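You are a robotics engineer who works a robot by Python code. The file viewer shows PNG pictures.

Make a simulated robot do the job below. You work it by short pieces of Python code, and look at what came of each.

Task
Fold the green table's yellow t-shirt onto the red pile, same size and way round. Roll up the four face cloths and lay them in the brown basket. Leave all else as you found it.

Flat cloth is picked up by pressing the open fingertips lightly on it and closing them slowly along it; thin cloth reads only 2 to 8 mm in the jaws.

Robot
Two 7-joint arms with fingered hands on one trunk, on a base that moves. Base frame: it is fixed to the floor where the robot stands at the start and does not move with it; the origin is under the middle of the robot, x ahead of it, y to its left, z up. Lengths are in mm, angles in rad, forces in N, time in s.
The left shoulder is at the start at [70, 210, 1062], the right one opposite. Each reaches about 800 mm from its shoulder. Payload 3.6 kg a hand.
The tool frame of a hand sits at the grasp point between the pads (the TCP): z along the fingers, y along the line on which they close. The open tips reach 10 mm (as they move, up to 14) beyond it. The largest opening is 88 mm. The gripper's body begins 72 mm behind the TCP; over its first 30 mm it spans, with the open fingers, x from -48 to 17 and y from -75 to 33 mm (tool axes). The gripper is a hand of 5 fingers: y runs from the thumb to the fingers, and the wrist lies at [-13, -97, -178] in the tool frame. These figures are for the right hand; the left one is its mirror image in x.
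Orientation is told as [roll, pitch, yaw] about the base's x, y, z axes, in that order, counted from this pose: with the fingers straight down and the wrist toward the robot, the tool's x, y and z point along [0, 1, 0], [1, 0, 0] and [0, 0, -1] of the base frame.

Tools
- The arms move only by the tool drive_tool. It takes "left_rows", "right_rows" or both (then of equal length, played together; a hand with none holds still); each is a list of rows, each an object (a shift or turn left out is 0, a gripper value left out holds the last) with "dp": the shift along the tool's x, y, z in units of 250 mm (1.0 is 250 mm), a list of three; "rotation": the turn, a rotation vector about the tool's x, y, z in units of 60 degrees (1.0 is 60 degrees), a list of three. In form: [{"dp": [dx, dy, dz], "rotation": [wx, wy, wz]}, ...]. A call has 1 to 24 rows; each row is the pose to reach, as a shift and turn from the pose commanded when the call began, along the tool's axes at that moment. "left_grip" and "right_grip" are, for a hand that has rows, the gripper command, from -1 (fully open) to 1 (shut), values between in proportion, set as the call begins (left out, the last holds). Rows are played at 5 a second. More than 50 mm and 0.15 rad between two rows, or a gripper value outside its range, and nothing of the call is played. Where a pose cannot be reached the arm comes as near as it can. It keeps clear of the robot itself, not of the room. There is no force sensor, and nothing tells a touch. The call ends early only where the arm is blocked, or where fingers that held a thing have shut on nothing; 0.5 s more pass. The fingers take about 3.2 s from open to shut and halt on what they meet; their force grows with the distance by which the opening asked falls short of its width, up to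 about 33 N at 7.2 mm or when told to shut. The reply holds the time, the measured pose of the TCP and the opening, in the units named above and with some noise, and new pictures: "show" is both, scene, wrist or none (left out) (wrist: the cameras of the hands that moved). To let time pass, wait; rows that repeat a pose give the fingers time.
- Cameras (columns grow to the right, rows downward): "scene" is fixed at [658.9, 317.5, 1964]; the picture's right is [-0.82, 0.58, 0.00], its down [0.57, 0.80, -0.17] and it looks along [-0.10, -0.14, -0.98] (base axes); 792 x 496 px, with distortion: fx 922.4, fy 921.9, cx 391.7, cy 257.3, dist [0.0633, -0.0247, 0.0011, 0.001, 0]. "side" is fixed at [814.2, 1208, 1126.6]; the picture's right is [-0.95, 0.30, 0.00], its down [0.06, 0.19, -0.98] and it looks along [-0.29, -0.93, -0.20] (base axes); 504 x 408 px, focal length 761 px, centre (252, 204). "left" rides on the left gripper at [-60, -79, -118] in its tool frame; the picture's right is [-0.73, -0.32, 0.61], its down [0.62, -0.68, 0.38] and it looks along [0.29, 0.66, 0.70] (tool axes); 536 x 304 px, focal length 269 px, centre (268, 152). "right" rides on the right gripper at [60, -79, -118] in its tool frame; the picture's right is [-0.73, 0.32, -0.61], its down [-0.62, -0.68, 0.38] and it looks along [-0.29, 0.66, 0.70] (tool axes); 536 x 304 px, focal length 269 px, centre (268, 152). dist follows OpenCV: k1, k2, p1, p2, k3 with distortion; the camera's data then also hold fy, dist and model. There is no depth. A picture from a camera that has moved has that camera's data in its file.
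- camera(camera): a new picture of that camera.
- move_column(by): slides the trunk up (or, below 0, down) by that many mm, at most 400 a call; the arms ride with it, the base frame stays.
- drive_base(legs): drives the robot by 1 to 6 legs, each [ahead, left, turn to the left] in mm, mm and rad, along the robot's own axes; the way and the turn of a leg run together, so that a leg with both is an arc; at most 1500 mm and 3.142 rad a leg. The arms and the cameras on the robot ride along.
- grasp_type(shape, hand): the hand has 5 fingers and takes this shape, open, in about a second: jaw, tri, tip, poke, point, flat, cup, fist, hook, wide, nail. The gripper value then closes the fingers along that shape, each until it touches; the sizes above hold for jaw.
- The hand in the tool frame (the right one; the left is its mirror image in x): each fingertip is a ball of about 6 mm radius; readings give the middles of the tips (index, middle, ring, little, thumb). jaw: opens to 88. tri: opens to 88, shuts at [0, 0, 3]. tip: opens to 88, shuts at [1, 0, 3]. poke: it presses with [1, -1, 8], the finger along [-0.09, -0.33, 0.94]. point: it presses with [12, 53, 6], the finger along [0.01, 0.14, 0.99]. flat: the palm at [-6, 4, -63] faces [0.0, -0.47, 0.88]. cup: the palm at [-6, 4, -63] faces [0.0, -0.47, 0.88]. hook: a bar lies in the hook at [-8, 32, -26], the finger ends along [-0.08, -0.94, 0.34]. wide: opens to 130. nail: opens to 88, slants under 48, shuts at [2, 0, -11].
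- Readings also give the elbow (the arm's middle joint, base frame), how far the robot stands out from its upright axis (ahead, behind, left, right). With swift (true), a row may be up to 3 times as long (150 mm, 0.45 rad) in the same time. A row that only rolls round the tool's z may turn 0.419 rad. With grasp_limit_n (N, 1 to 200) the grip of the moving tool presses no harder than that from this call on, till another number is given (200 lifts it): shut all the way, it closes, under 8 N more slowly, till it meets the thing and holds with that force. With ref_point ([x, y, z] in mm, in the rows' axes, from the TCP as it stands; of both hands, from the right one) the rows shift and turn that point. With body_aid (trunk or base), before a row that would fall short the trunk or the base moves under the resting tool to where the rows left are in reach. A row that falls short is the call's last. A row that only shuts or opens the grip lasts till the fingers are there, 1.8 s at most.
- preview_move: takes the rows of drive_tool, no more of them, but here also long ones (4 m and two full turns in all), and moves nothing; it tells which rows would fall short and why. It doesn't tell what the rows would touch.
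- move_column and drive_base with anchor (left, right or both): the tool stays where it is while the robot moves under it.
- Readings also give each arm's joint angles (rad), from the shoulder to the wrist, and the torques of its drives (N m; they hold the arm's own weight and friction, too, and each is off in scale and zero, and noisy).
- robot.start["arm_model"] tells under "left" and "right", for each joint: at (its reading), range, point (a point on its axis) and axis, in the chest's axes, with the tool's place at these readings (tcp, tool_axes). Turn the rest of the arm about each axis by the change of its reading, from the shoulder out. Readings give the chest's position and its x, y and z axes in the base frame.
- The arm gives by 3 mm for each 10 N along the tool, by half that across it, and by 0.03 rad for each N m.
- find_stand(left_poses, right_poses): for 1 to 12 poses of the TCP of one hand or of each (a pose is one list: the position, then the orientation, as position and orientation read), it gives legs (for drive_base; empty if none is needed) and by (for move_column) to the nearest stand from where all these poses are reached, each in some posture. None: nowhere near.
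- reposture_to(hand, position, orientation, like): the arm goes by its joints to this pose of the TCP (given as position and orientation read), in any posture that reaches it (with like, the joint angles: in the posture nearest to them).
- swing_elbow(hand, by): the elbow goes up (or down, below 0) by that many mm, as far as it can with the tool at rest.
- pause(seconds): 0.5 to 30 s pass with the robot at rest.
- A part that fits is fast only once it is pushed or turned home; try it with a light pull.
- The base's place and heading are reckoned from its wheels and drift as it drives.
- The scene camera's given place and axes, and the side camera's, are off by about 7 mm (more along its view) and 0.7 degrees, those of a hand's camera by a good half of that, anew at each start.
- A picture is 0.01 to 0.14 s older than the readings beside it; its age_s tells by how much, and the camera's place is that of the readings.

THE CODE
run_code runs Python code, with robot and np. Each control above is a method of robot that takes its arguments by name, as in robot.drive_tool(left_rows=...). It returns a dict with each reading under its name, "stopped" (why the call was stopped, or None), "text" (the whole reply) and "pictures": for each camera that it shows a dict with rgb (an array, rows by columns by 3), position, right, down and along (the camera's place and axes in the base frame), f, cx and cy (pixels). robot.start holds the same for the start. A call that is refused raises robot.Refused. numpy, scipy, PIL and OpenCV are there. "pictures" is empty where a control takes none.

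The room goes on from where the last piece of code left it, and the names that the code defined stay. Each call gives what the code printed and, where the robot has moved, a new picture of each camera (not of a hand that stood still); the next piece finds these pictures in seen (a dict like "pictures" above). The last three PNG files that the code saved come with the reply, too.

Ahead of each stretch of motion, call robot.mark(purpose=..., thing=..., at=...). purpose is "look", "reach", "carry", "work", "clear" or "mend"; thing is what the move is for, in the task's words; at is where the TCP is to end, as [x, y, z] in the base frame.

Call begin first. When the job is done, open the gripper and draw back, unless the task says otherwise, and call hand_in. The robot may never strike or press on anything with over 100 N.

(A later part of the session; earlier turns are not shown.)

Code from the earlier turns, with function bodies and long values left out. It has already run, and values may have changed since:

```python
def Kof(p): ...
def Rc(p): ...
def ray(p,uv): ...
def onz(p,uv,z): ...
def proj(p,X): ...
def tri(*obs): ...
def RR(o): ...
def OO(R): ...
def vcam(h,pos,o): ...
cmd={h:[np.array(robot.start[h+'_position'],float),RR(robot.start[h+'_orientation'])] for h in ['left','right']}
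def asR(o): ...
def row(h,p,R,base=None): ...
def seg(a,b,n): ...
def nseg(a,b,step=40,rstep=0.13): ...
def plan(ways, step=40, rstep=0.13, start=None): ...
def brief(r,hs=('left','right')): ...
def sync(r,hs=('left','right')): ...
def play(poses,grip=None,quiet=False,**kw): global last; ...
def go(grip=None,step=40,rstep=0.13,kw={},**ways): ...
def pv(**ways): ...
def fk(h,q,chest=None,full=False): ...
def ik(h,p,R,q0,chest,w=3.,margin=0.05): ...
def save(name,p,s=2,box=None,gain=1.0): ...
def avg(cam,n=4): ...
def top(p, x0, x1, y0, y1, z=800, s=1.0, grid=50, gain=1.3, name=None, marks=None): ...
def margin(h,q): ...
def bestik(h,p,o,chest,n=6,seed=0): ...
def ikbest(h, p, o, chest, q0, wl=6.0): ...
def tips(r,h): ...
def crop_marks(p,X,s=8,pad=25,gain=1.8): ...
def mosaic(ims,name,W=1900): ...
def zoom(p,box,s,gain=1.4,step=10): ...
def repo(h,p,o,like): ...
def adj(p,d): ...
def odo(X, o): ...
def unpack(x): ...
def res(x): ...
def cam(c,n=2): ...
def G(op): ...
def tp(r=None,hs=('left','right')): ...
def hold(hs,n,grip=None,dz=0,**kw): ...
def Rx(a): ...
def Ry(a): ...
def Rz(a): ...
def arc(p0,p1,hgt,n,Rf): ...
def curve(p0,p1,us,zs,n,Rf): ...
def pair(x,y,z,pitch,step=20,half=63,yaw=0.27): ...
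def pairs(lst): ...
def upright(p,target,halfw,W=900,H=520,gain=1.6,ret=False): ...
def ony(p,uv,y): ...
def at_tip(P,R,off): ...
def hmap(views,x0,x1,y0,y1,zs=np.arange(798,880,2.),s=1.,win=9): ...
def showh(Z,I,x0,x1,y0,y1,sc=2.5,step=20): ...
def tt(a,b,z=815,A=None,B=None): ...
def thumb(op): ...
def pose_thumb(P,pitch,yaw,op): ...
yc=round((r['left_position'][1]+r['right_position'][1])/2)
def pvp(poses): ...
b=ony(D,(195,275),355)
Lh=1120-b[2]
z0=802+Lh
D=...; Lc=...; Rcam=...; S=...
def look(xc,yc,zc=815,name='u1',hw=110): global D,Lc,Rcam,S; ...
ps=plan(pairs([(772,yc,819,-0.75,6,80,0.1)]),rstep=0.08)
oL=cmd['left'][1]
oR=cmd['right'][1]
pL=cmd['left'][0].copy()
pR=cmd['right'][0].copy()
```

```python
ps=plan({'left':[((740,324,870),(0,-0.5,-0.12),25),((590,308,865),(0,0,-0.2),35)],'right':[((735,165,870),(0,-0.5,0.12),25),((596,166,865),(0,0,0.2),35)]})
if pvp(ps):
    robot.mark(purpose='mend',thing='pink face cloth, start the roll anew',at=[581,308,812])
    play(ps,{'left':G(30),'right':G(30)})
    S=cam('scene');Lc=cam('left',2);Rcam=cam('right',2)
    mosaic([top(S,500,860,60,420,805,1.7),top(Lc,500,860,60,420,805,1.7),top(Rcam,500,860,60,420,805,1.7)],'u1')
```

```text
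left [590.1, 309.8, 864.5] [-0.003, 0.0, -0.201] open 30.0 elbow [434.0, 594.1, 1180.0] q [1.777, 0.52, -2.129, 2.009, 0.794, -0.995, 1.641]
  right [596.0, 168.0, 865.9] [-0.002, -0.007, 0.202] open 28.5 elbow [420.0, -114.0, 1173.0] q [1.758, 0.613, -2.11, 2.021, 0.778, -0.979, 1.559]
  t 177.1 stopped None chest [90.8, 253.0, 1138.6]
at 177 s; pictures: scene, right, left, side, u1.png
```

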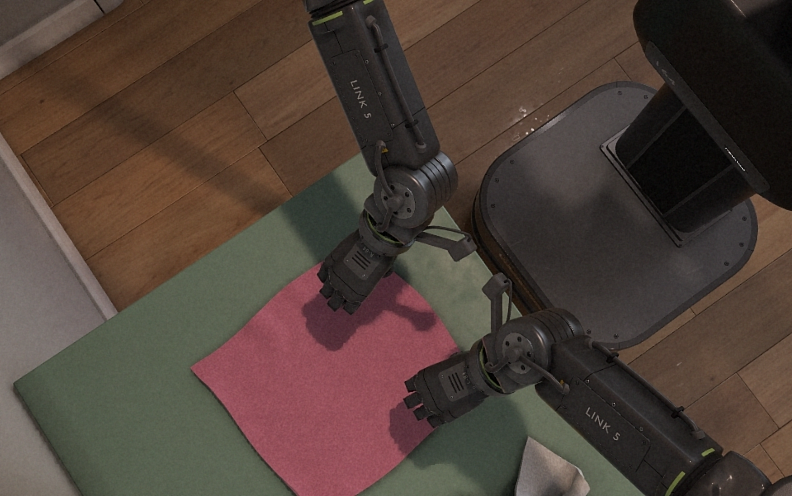

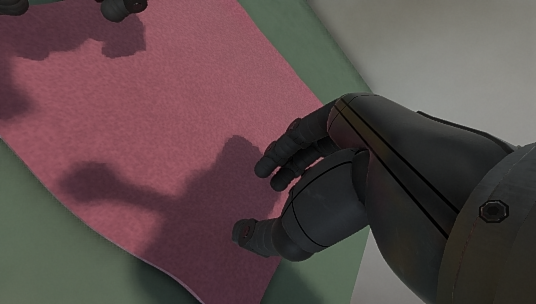

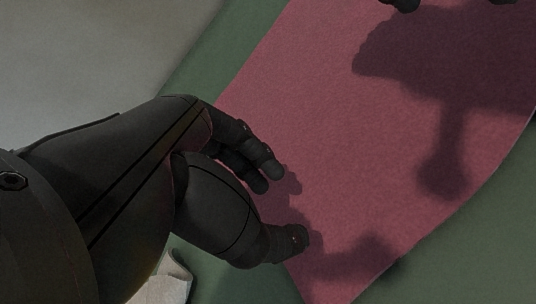

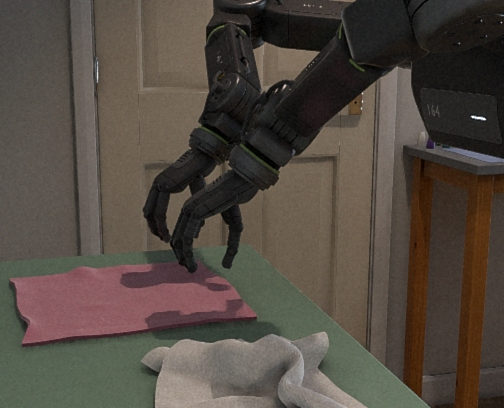

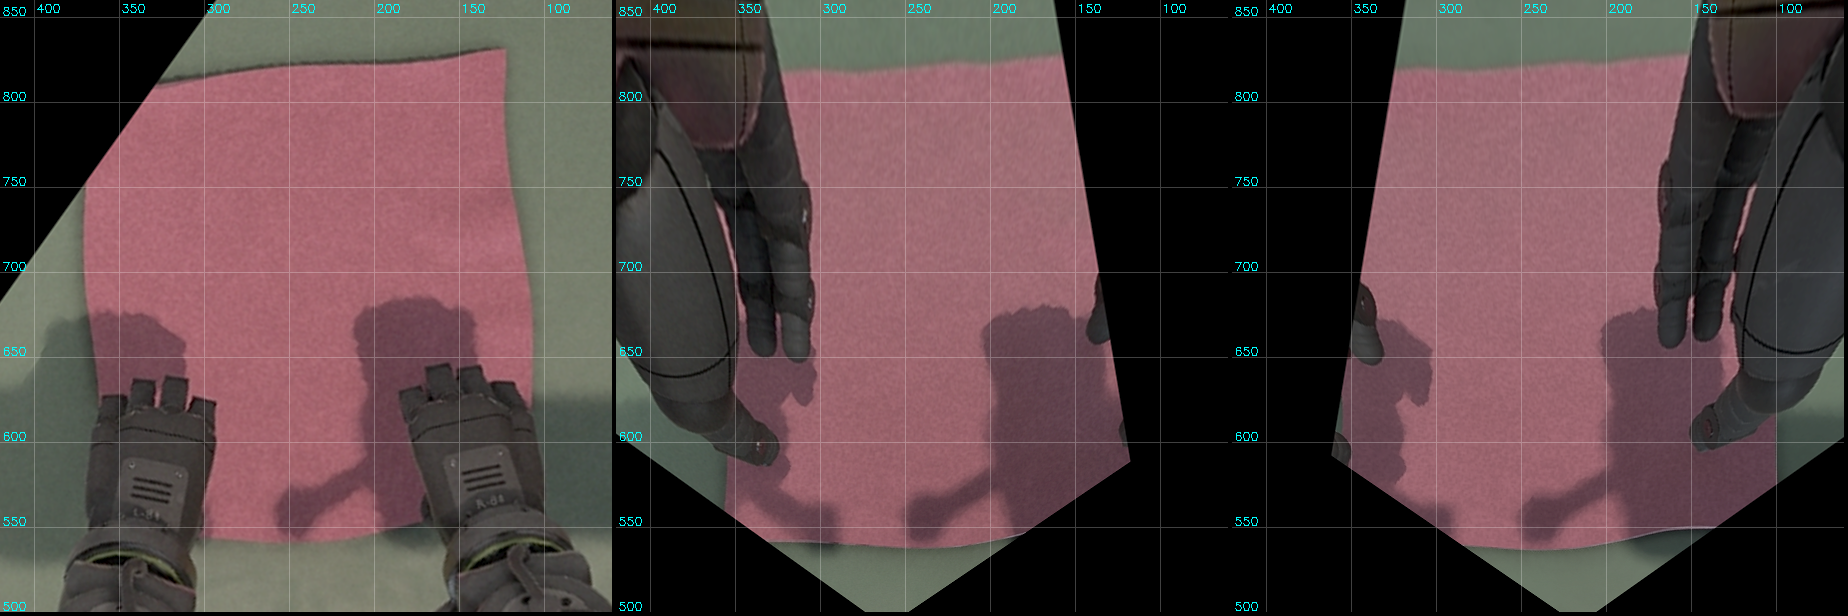

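```python
ps=plan({'left':[((578,300,830),(0,-0.02,-0.17),18),((578,300,812.3),(0,-0.02,-0.17),6)],'right':[((585,156,830),(0,-0.02,0.2),18),((585,156,812.3),(0,-0.02,0.2),6)]})
if pvp(ps):
    robot.mark(purpose='reach',thing='pink face cloth, near edge',at=[578,300,812])
    play(ps);tp()
    hold(['left','right'],6,{'left':1,'right':1},grasp_limit_n=15);tp()
    look(585,228)
```

```text
left [578.4, 301.9, 813.5] [-0.003, -0.017, -0.171] open 30.4 elbow [443.0, 581.0, 1140.0] q [1.623, 0.475, -2.142, 1.974, 0.611, -1.045, 1.766]
  right [585.1, 158.2, 813.5] [-0.003, -0.016, 0.202] open 28.5 elbow [421.0, -117.0, 1140.0] q [1.627, 0.621, -2.152, 2.0, 0.583, -0.962, 1.649]
  t 178.6 stopped None chest [90.4, 253.0, 1140.8]
   left tool tips [[-5.2, 20.7, 3.2], [9.1, 21.6, 3.4], [23.9, 20.9, 0.7], [35.3, 22.9, -10.3], [-1.0, -22.5, 1.7]] 
      z bottoms [804.7 804.4 807.1 818.1 805.4] tq [11.59, -0.23, 4.13, -0.27, -0.26, 0.04, -0.03]
   right tool tips [[5.7, 20.9, 2.9], [-8.6, 21.0, 3.8], [-23.8, 20.3, 0.2], [-36.6, 22.7, -9.5], [-0.3, -20.6, 3.2]] 
      z bottoms [804.9 804.1 807.7 817.5 804. ] tq [10.42, -0.33, 5.09, 0.44, -0.17, 0.1, -0.05]
  left [578.4, 301.3, 814.5] [-0.005, -0.019, -0.171] open 0.0 elbow [443.0, 581.0, 1140.0] q [1.623, 0.475, -2.14, 1.972, 0.613, -1.044, 1.766]
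  right [584.8, 158.4, 814.7] [-0.002, -0.018, 0.202] open 0.0 elbow [421.0, -117.0, 1140.0] q [1.628, 0.621, -2.152, 2.0, 0.586, -0.96, 1.648]
  t 181.8 stopped None chest [89.5, 253.0, 1140.7]
   left tool tips [[-4.5, 4.0, 4.1], [8.3, 4.6, 3.9], [22.5, -1.5, 1.2], [36.4, 1.7, -10.8], [0.3, -9.5, 3.5]] 
      z bottoms [804.5 804.6 807.2 819.1 804.8] tq [11.22, 0.73, 2.76, -0.19, 0.09, -0.16, -0.13]
   right tool tips [[6.3, 4.0, 4.2], [-10.0, 0.9, 4.9], [-23.0, -1.2, 1.6], [-34.9, -0.6, -10.5], [0.8, -5.5, 4.3]] 
      z bottoms [804.6 803.8 807.1 819.3 804.3] tq [9.68, 0.38, 3.59, 0.26, -0.09, -0.29, -0.06]
at 182 s; pictures: scene, right, left, side, u1.png
```

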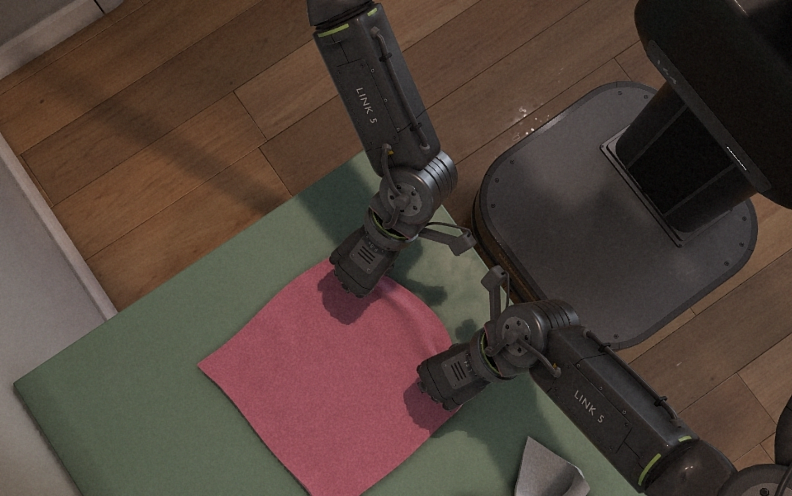

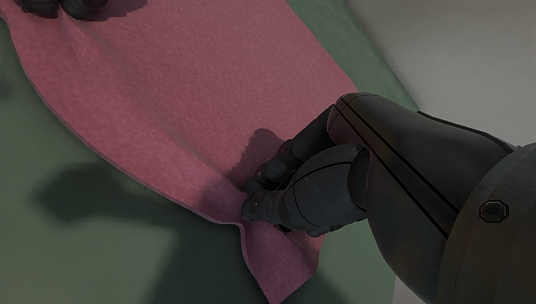

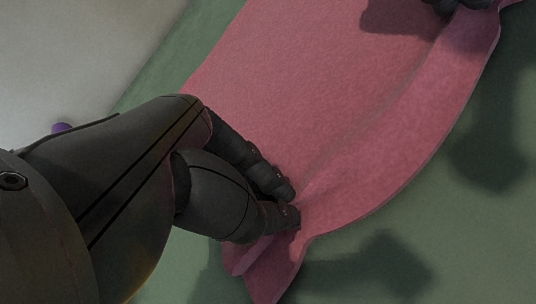

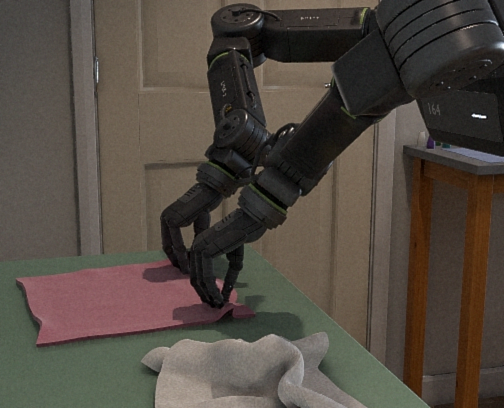

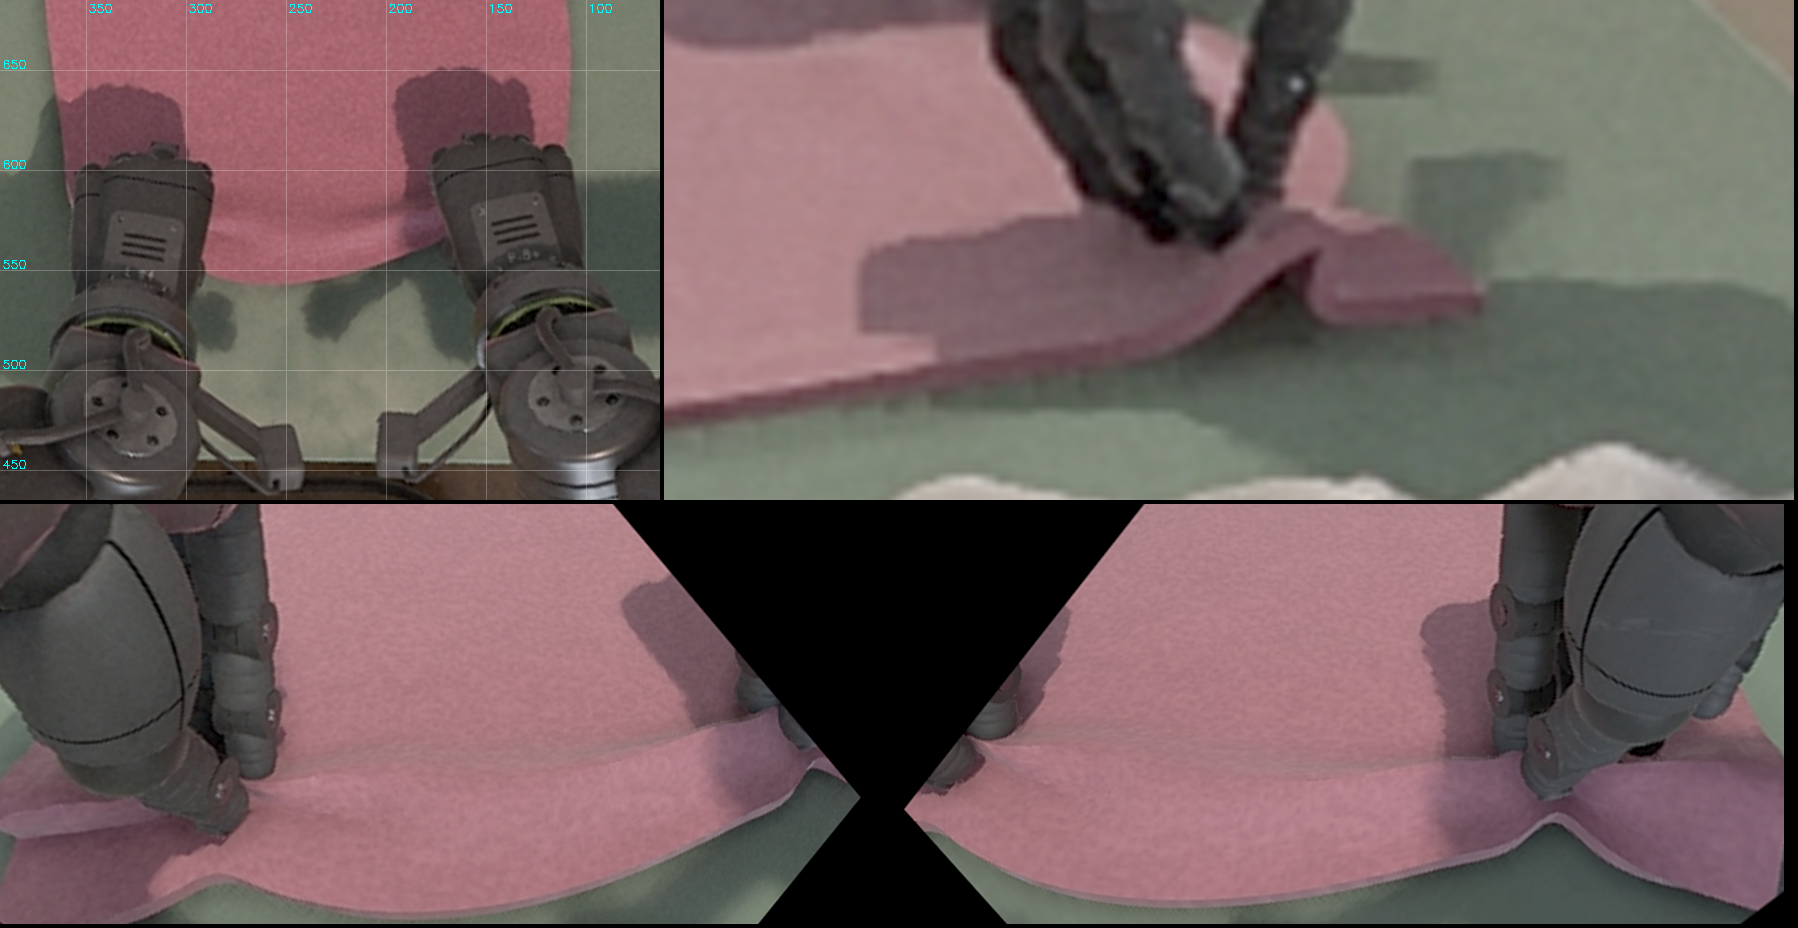

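```python
yc=229
ps=plan(pairs([(584,yc,840,-0.03,10,73,0.18),(605,yc,950,-0.12,25,75,0.18),(590,yc,1062,-0.25,25,76,0.18)]))
if pvp(ps):
    robot.mark(purpose='work',thing='pink face cloth, turn it over by the ridge',at=[590,yc+76,1062])
    play(ps);tp()
    D=cam('side',3);Lc=cam('left',2);Rcam=cam('right',2)
    mosaic([upright(D,(590,yc+125,1000),130,900,700),upright(Lc,(585,yc+20,1040),100,890,420),upright(Rcam,(585,yc-20,1040),100,890,420)],'u1')
```

```text
left [590.2, 306.2, 1062.4] [0.042, -0.244, -0.187] open 0.0 elbow [388.0, 615.0, 1278.0] q [2.147, 0.606, -1.93, 2.176, 1.021, -1.192, 1.557]
  right [589.9, 156.2, 1062.7] [-0.044, -0.25, 0.188] open 0.0 elbow [365.0, -149.0, 1263.0] q [2.145, 0.757, -1.937, 2.232, 1.002, -1.166, 1.459]
  t 185.0 stopped None chest [90.3, 252.8, 1140.1]
   left tool tips [[-4.5, 4.0, 4.1], [8.2, 4.8, 5.5], [22.5, -1.5, 1.2], [36.4, 1.7, -10.8], [-0.1, -8.3, 2.4]] 
      z bottoms [1053.2 1052.6 1055.8 1068.8 1052.1] tq [11.27, 1.45, 3.82, -2.74, -0.6, -0.83, -0.24]
   right tool tips [[6.3, 4.0, 4.2], [-10.0, 0.9, 4.9], [-23.0, -1.2, 1.6], [-34.9, -0.6, -10.5], [0.8, -5.5, 4.3]] 
      z bottoms [1053.4 1052.6 1055.8 1068.2 1051.1] tq [10.32, -0.47, 3.99, -2.1, -0.57, -0.94, -0.2]
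at 187 s; pictures: scene, right, left, side, u1.png
```

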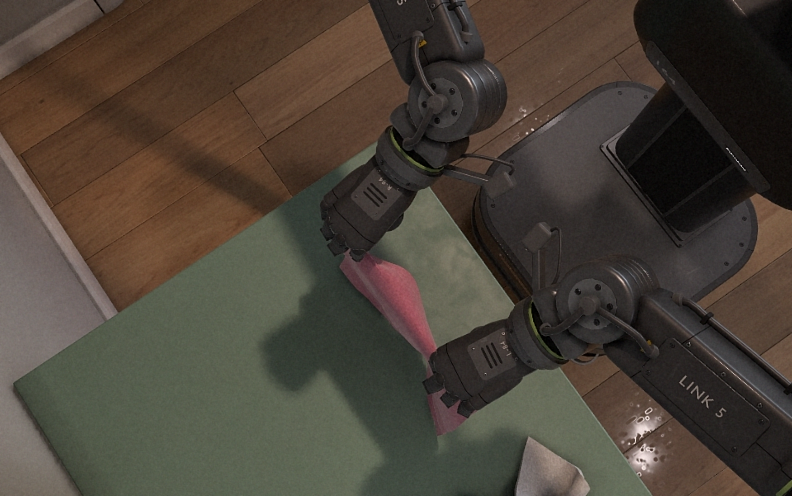

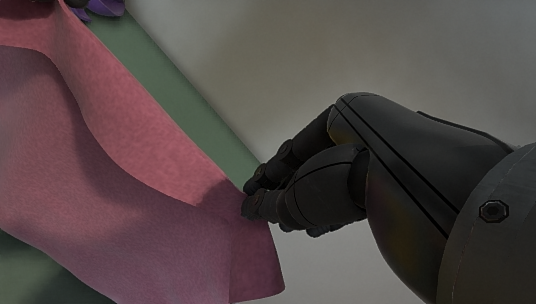

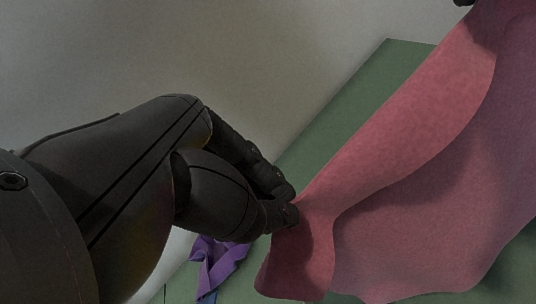

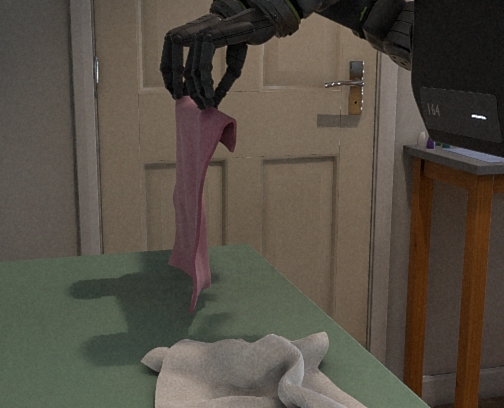

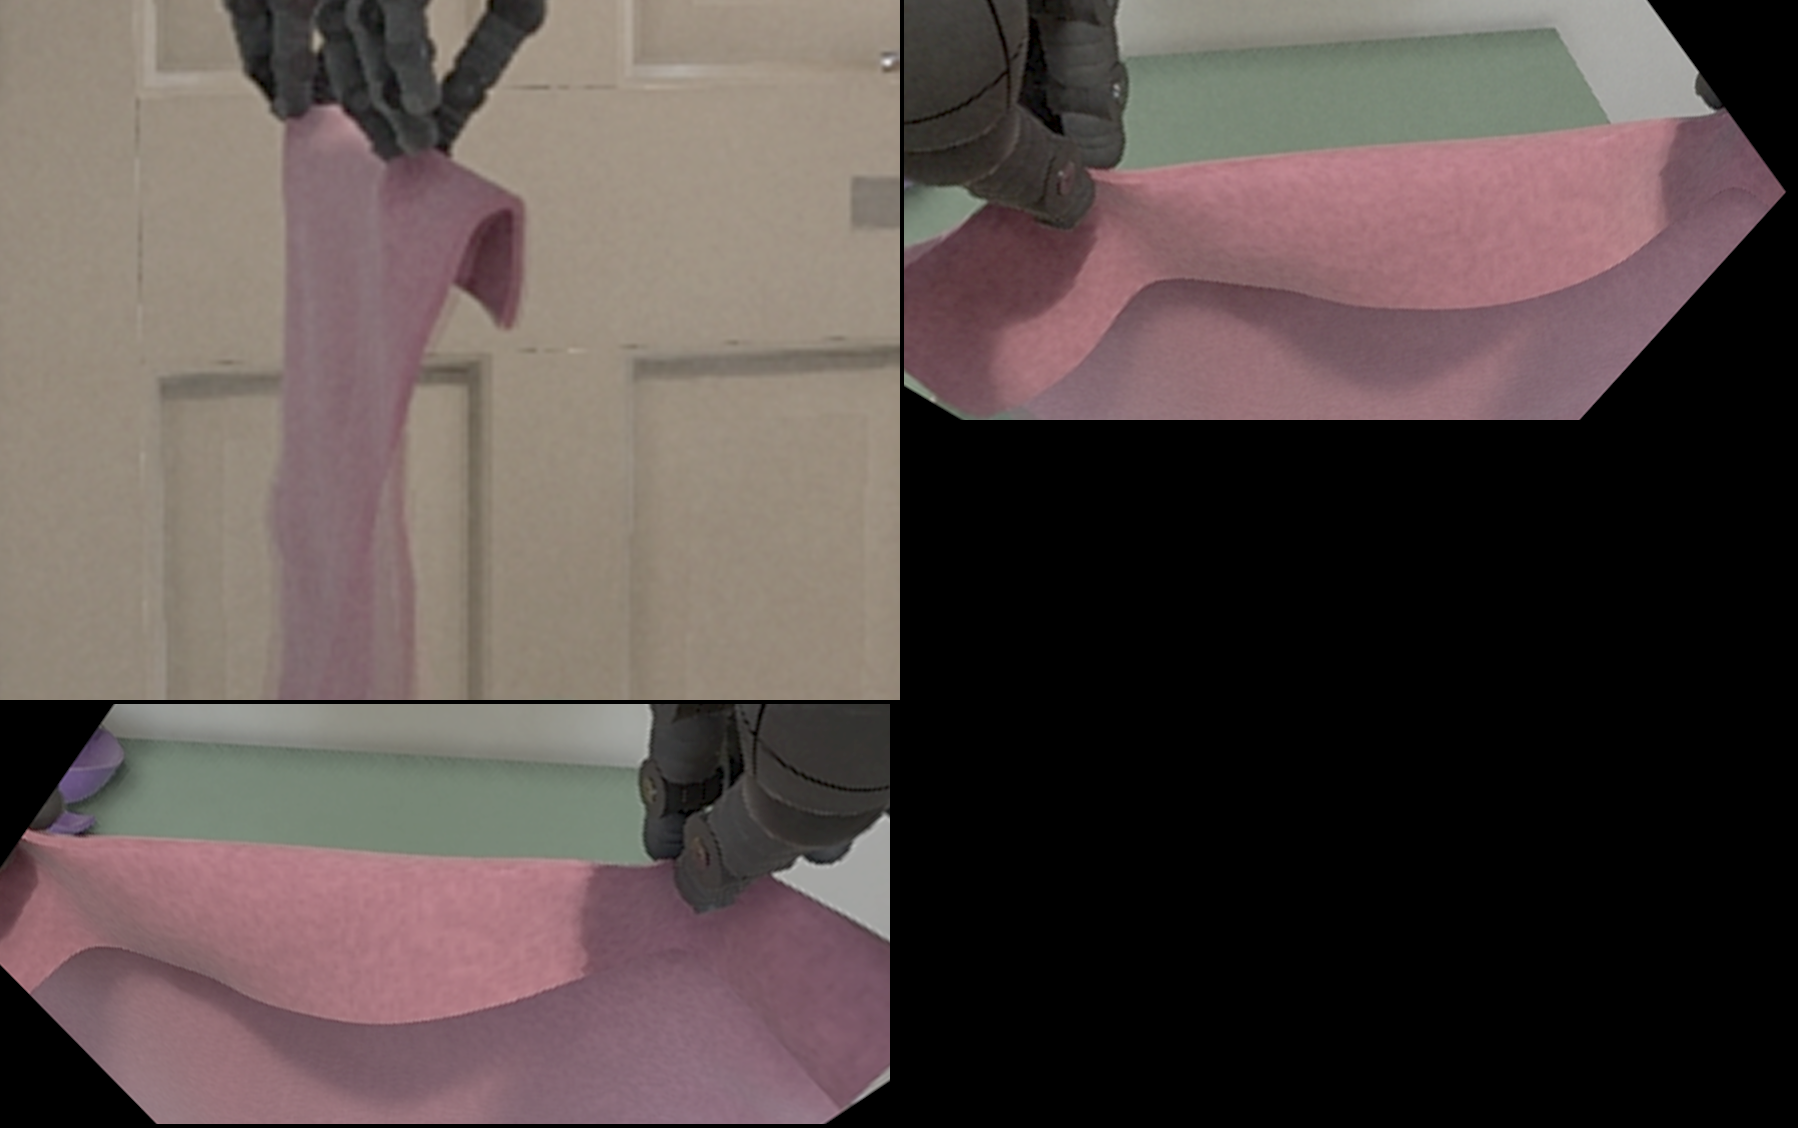

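```python
ps=plan(pairs([(570,yc,1035,-0.25,15,75,0.18),(625,yc,995,-0.2,20,75,0.18),(720,yc,900,-0.05,22,75,0.18),(785,yc,838,0.15,18,75,0.18),(808,yc,820,0.3,10,75,0.18)]))
if pvp(ps):
    robot.mark(purpose='work',thing='pink face cloth, lay it out with the flap on top',at=[808,yc+75,820])
    play(ps);tp();look(790,yc)
```

```text
['left hand would fall short: row 21, 22 (row 21: the arm is stretched; short by 12.0 mm and 0.07 rad; no clear posture reaches the last pose from here; it does with the base 100.0 mm ahead and 0.0 to the left; with body_aid the robot looks for a place from which the rows are in reach)', 'right hand would fall short: row 21, 22 (row 21: the arm is stretched; short by 7.0 mm and 0.035 rad; no clear posture reaches the last pose from here; it does with the base 100.0 mm ahead and 0.0 to the left; it does with the tool turned by [0.087, -0.524, -0.035] rad about the base axes; with body_aid the robot looks for a place from which the rows are in reach)']
at 189 s; pictures: scene, side
```

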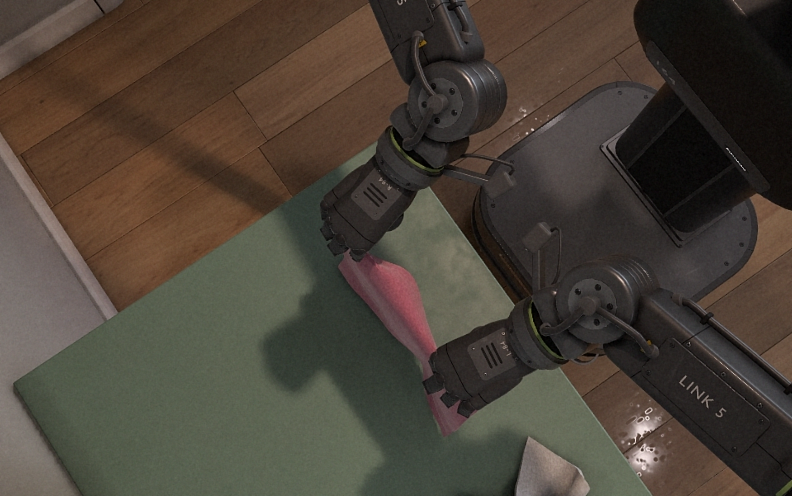

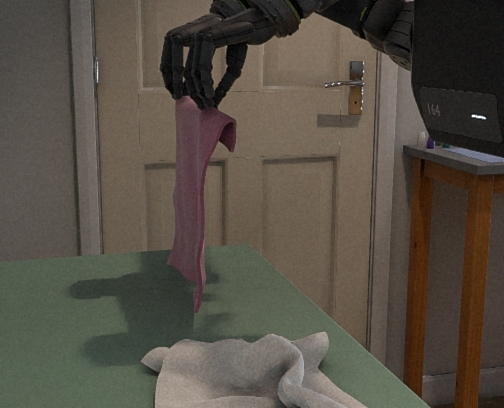

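```python
ps=plan(pairs([(550,yc,1035,-0.28,15,75,0.18),(605,yc,995,-0.2,20,75,0.18),(700,yc,900,-0.05,22,75,0.18),(765,yc,838,0.1,18,75,0.18),(788,yc,821,0.18,10,75,0.18)]))
if pvp(ps):
    robot.mark(purpose='work',thing='pink face cloth, lay it out with the flap on top',at=[788,yc+75,821])
    play(ps);tp();look(770,yc)
```

```text
left [790.6, 304.8, 820.8] [-0.035, 0.176, -0.185] open 0.0 elbow [459.0, 431.0, 1085.0] q [1.417, -0.01, -1.871, 0.436, 1.656, -0.843, 0.335]
  right [789.9, 157.1, 822.1] [0.035, 0.178, 0.187] open 0.0 elbow [461.0, 30.0, 1093.1] q [1.447, 0.127, -1.887, 0.592, 1.655, -0.826, 0.342]
  t 194.0 stopped None chest [91.9, 252.9, 1140.1]
   left tool tips [[-4.5, 4.0, 4.1], [8.8, 3.8, 3.3], [22.5, -1.5, 1.2], [36.4, 1.7, -10.8], [-0.1, -8.3, 2.4]] 
      z bottoms [810.2 810.6 813.1 823.9 813.9] tq [18.04, 2.27, 1.3, -2.27, -0.56, 0.17, -0.1]
   right tool tips [[6.2, 4.5, 4.2], [-10.0, 0.9, 4.9], [-23.0, -1.2, 1.6], [-34.9, -0.6, -10.5], [1.1, -6.0, 3.0]] 
      z bottoms [811.4 810.8 813.9 825.3 814.2] tq [15.27, 1.19, 2.37, -2.26, -0.45, 0.13, -0.16]
at 194 s; pictures: scene, right, left, side, u1.png
```

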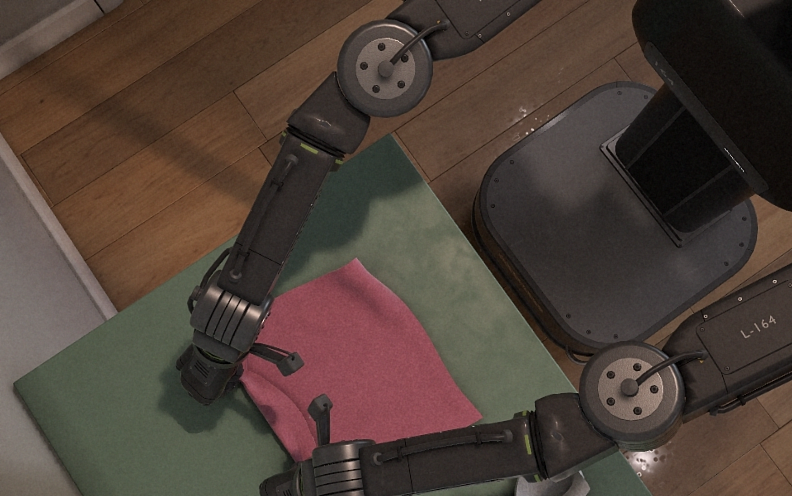

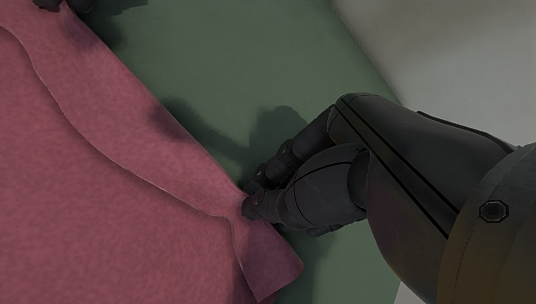

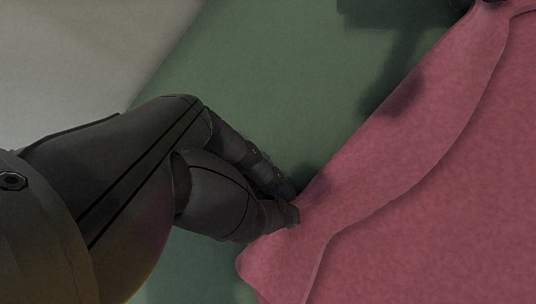

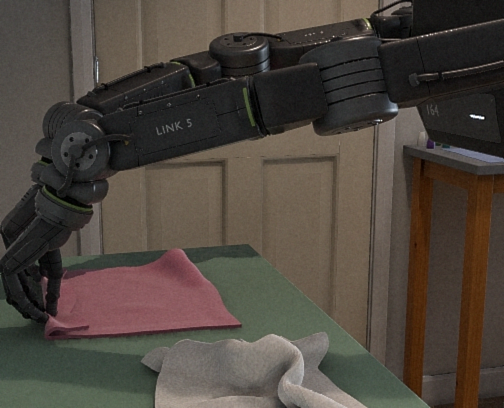

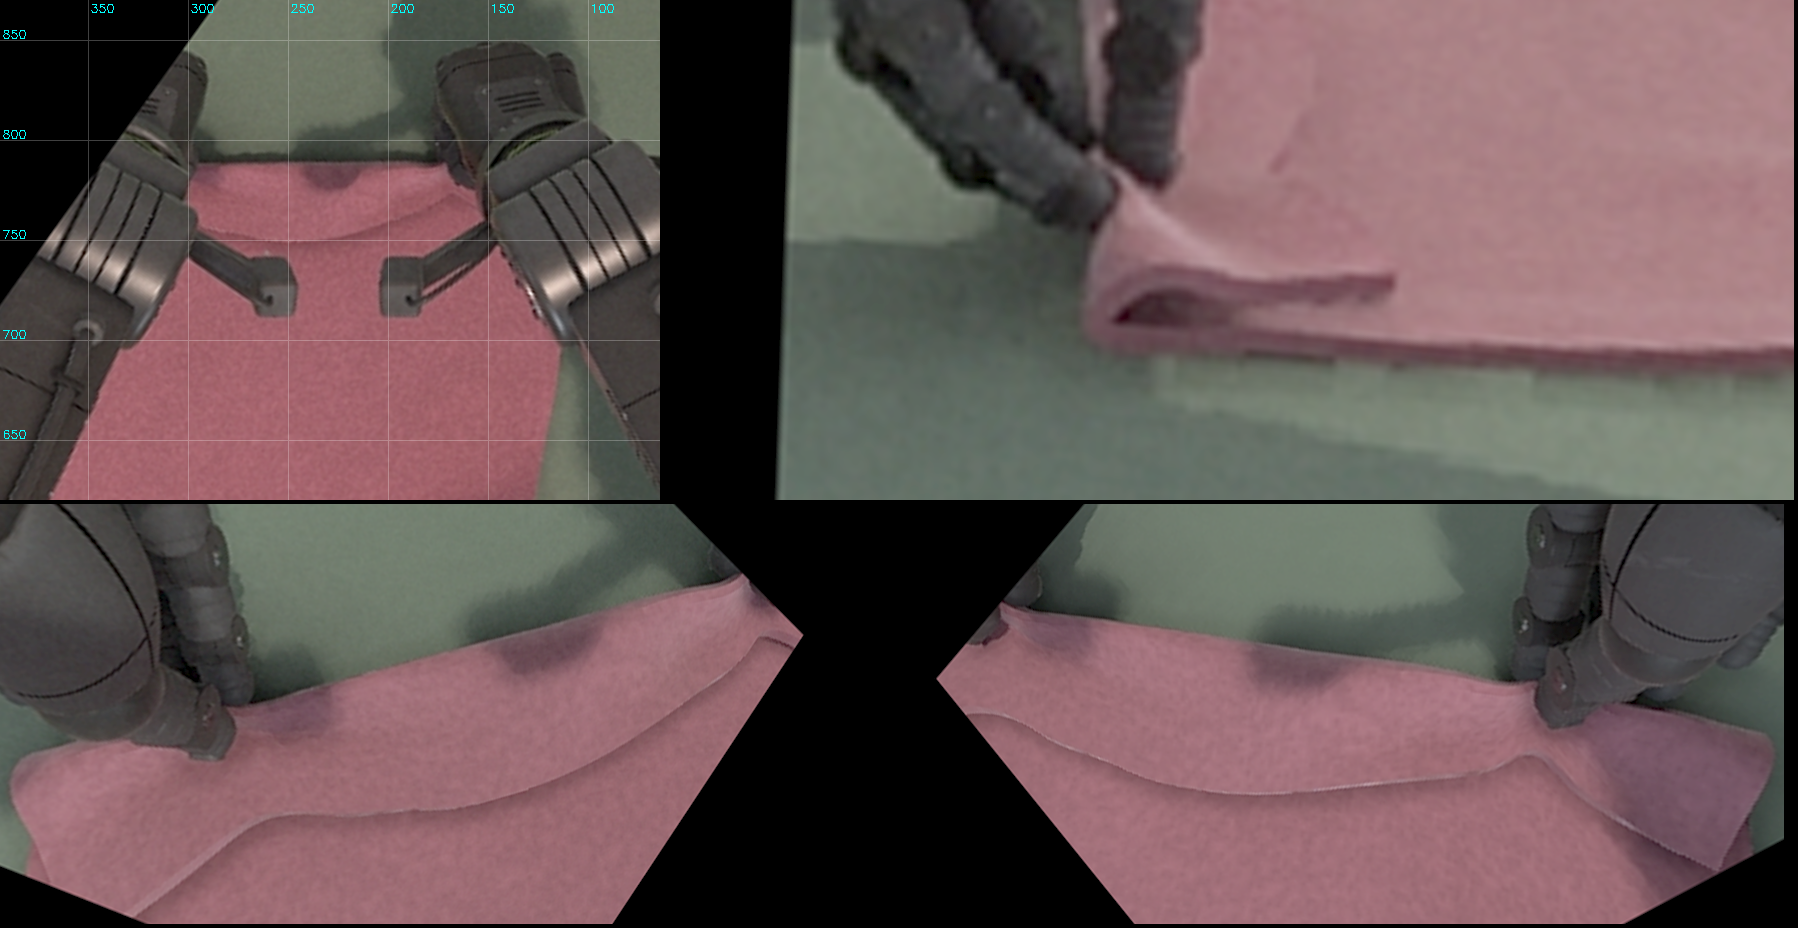

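```python
def half_turn(x0,x1,y,z0,z1,h,p0,p1,n=12,half=75,yaw=0.18):
    out={'left':[],'right':[]}
    for t in np.linspace(0,1,n+1)[1:]:
        a,b=pair(x0+(x1-x0)*(1-np.cos(np.pi*t))/2,y,z0+(z1-z0)*t+h*np.sin(np.pi*t),p0+(p1-p0)*min(1,1.15*t),half=half,yaw=yaw)
        out['left'].append((np.array(a[0],float),a[1]));out['right'].append((np.array(b[0],float),b[1]))
    return out
ps=half_turn(788,699,yc,821,823,33,0.18,-0.55)
if pvp(ps):
    robot.mark(purpose='work',thing='pink face cloth, first turn of the roll',at=[699,yc+75,823])
    play(ps);tp();look(715,yc)
```

```text
left [700.6, 306.0, 823.4] [0.112, -0.543, -0.206] open 0.0 elbow [444.0, 565.0, 1089.0] q [1.447, 0.421, -2.11, 1.677, -0.04, -1.103, 1.932]
  right [699.5, 156.2, 824.0] [-0.112, -0.539, 0.213] open 0.0 elbow [423.0, -102.0, 1081.0] q [1.401, 0.571, -2.042, 1.731, -0.11, -1.031, 1.866]
  t 196.9 stopped None chest [90.9, 253.0, 1139.3]
   left tool tips [[-4.9, 4.2, 4.7], [7.6, 5.4, 4.8], [22.5, -1.5, 1.2], [36.4, 1.7, -10.8], [0.5, -7.6, 3.1]] 
      z bottoms [815.1 816.8 817.8 831.  810.9] tq [13.88, 2.36, 3.88, -1.14, -0.17, -0.89, -0.19]
   right tool tips [[6.2, 4.5, 4.2], [-10.0, 0.9, 4.9], [-23.0, -1.2, 1.6], [-34.9, -0.6, -10.5], [1.1, -6.0, 3.0]] 
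      z bottoms [816.1 815.2 818.2 830.  812.3] tq [11.43, 2.2, 4.4, -1.05, -0.3, -0.91, -0.16]
at 197 s; pictures: scene, right, left, side, u1.png
```

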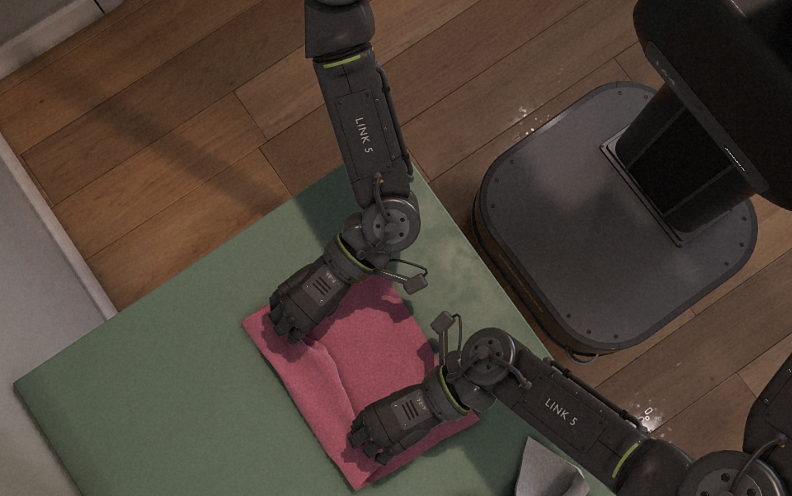

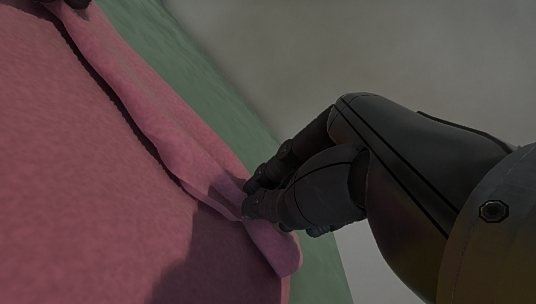

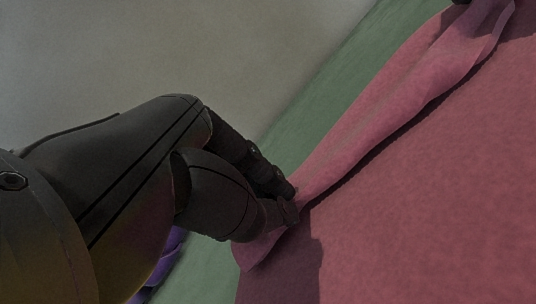

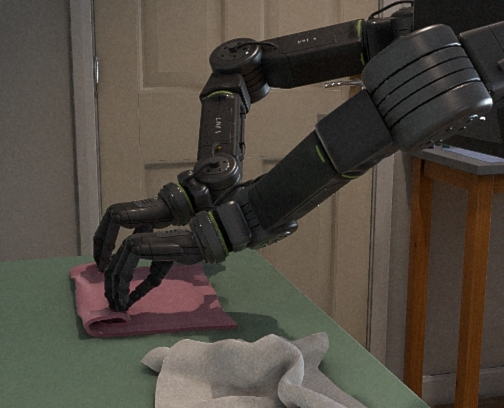

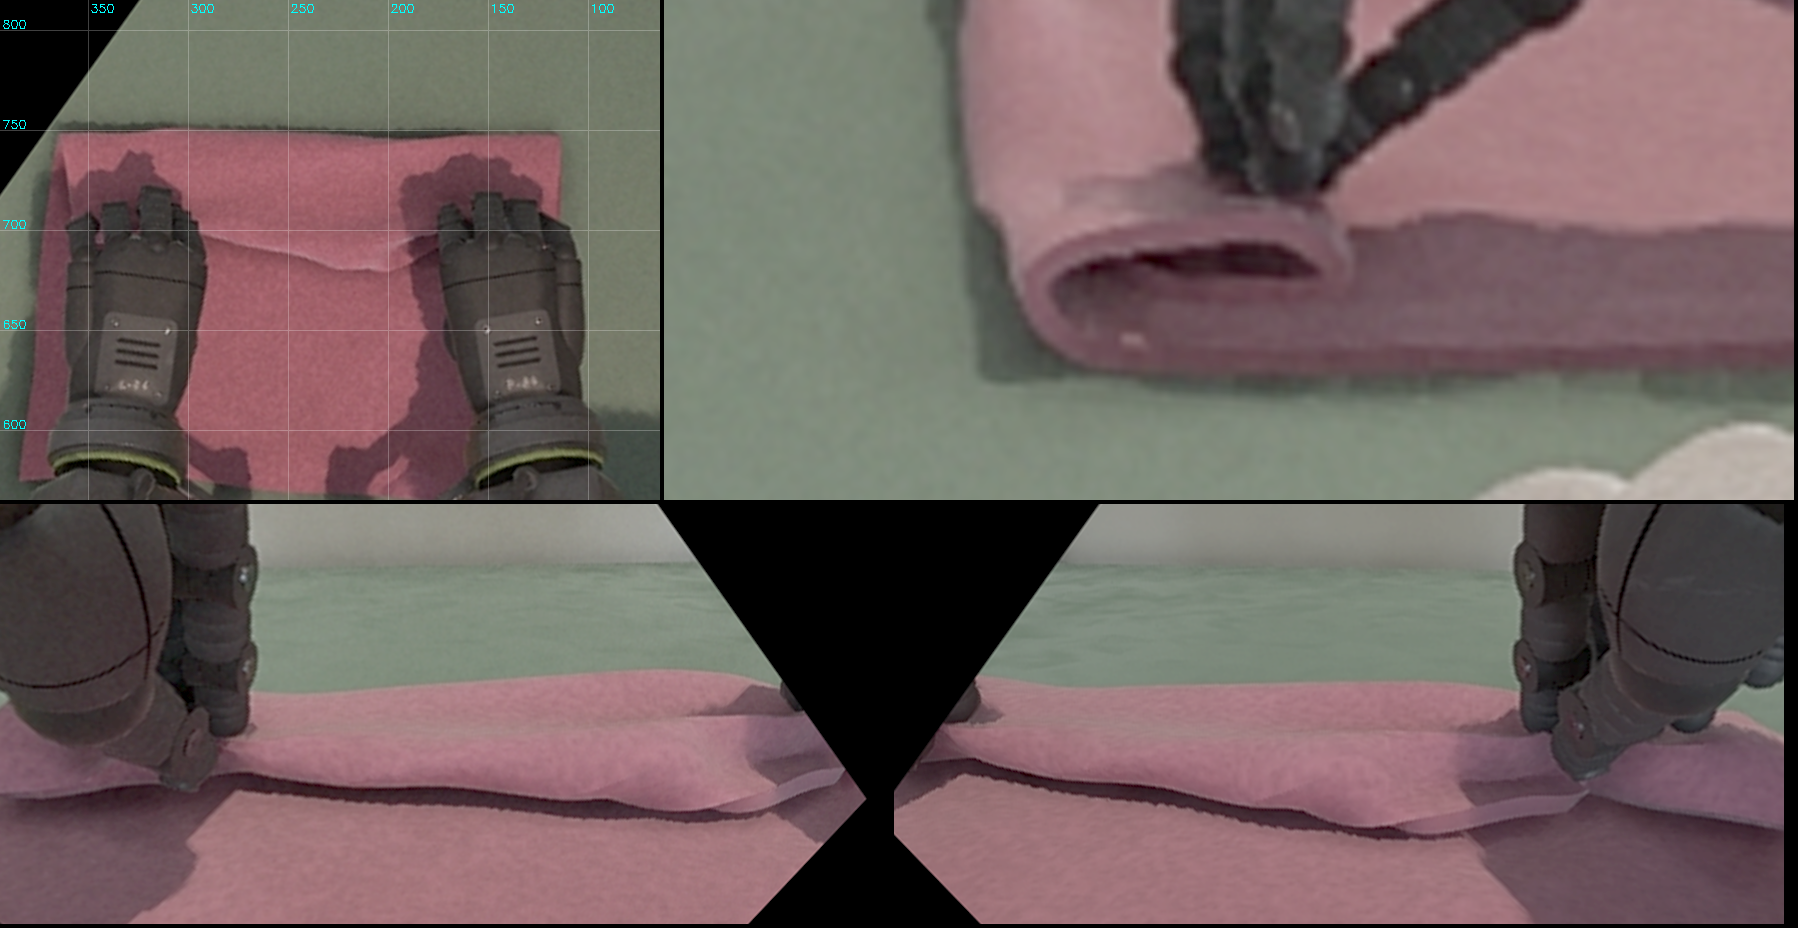

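```python
robot.mark(purpose='reach',thing='pink face cloth, flat hand on the roll',at=[770,150,800])
pR=cmd['right'][0].copy();oR=cmd['right'][1]
go(right=[(pR+[0,0,1],oR,1),(pR+[-1,0,4],oR,1.5)],grip={'right':G(16)},kw=dict(quiet=True))
go(right=[(pR+[-3,-3,25],oR,10),((765,140,860),(0,-0.45,0.15),25)])
look(715,yc)
```

```text
right [765.2, 142.1, 860.5] [0.003, -0.45, 0.15] open 17.2 elbow [432.0, -93.0, 1114.0] q [1.518, 0.541, -2.016, 1.506, 0.176, -0.728, 1.773]
  t 199.9 stopped None chest [91.2, 252.9, 1140.5]
at 200 s; pictures: scene, right, side, u1.png
```

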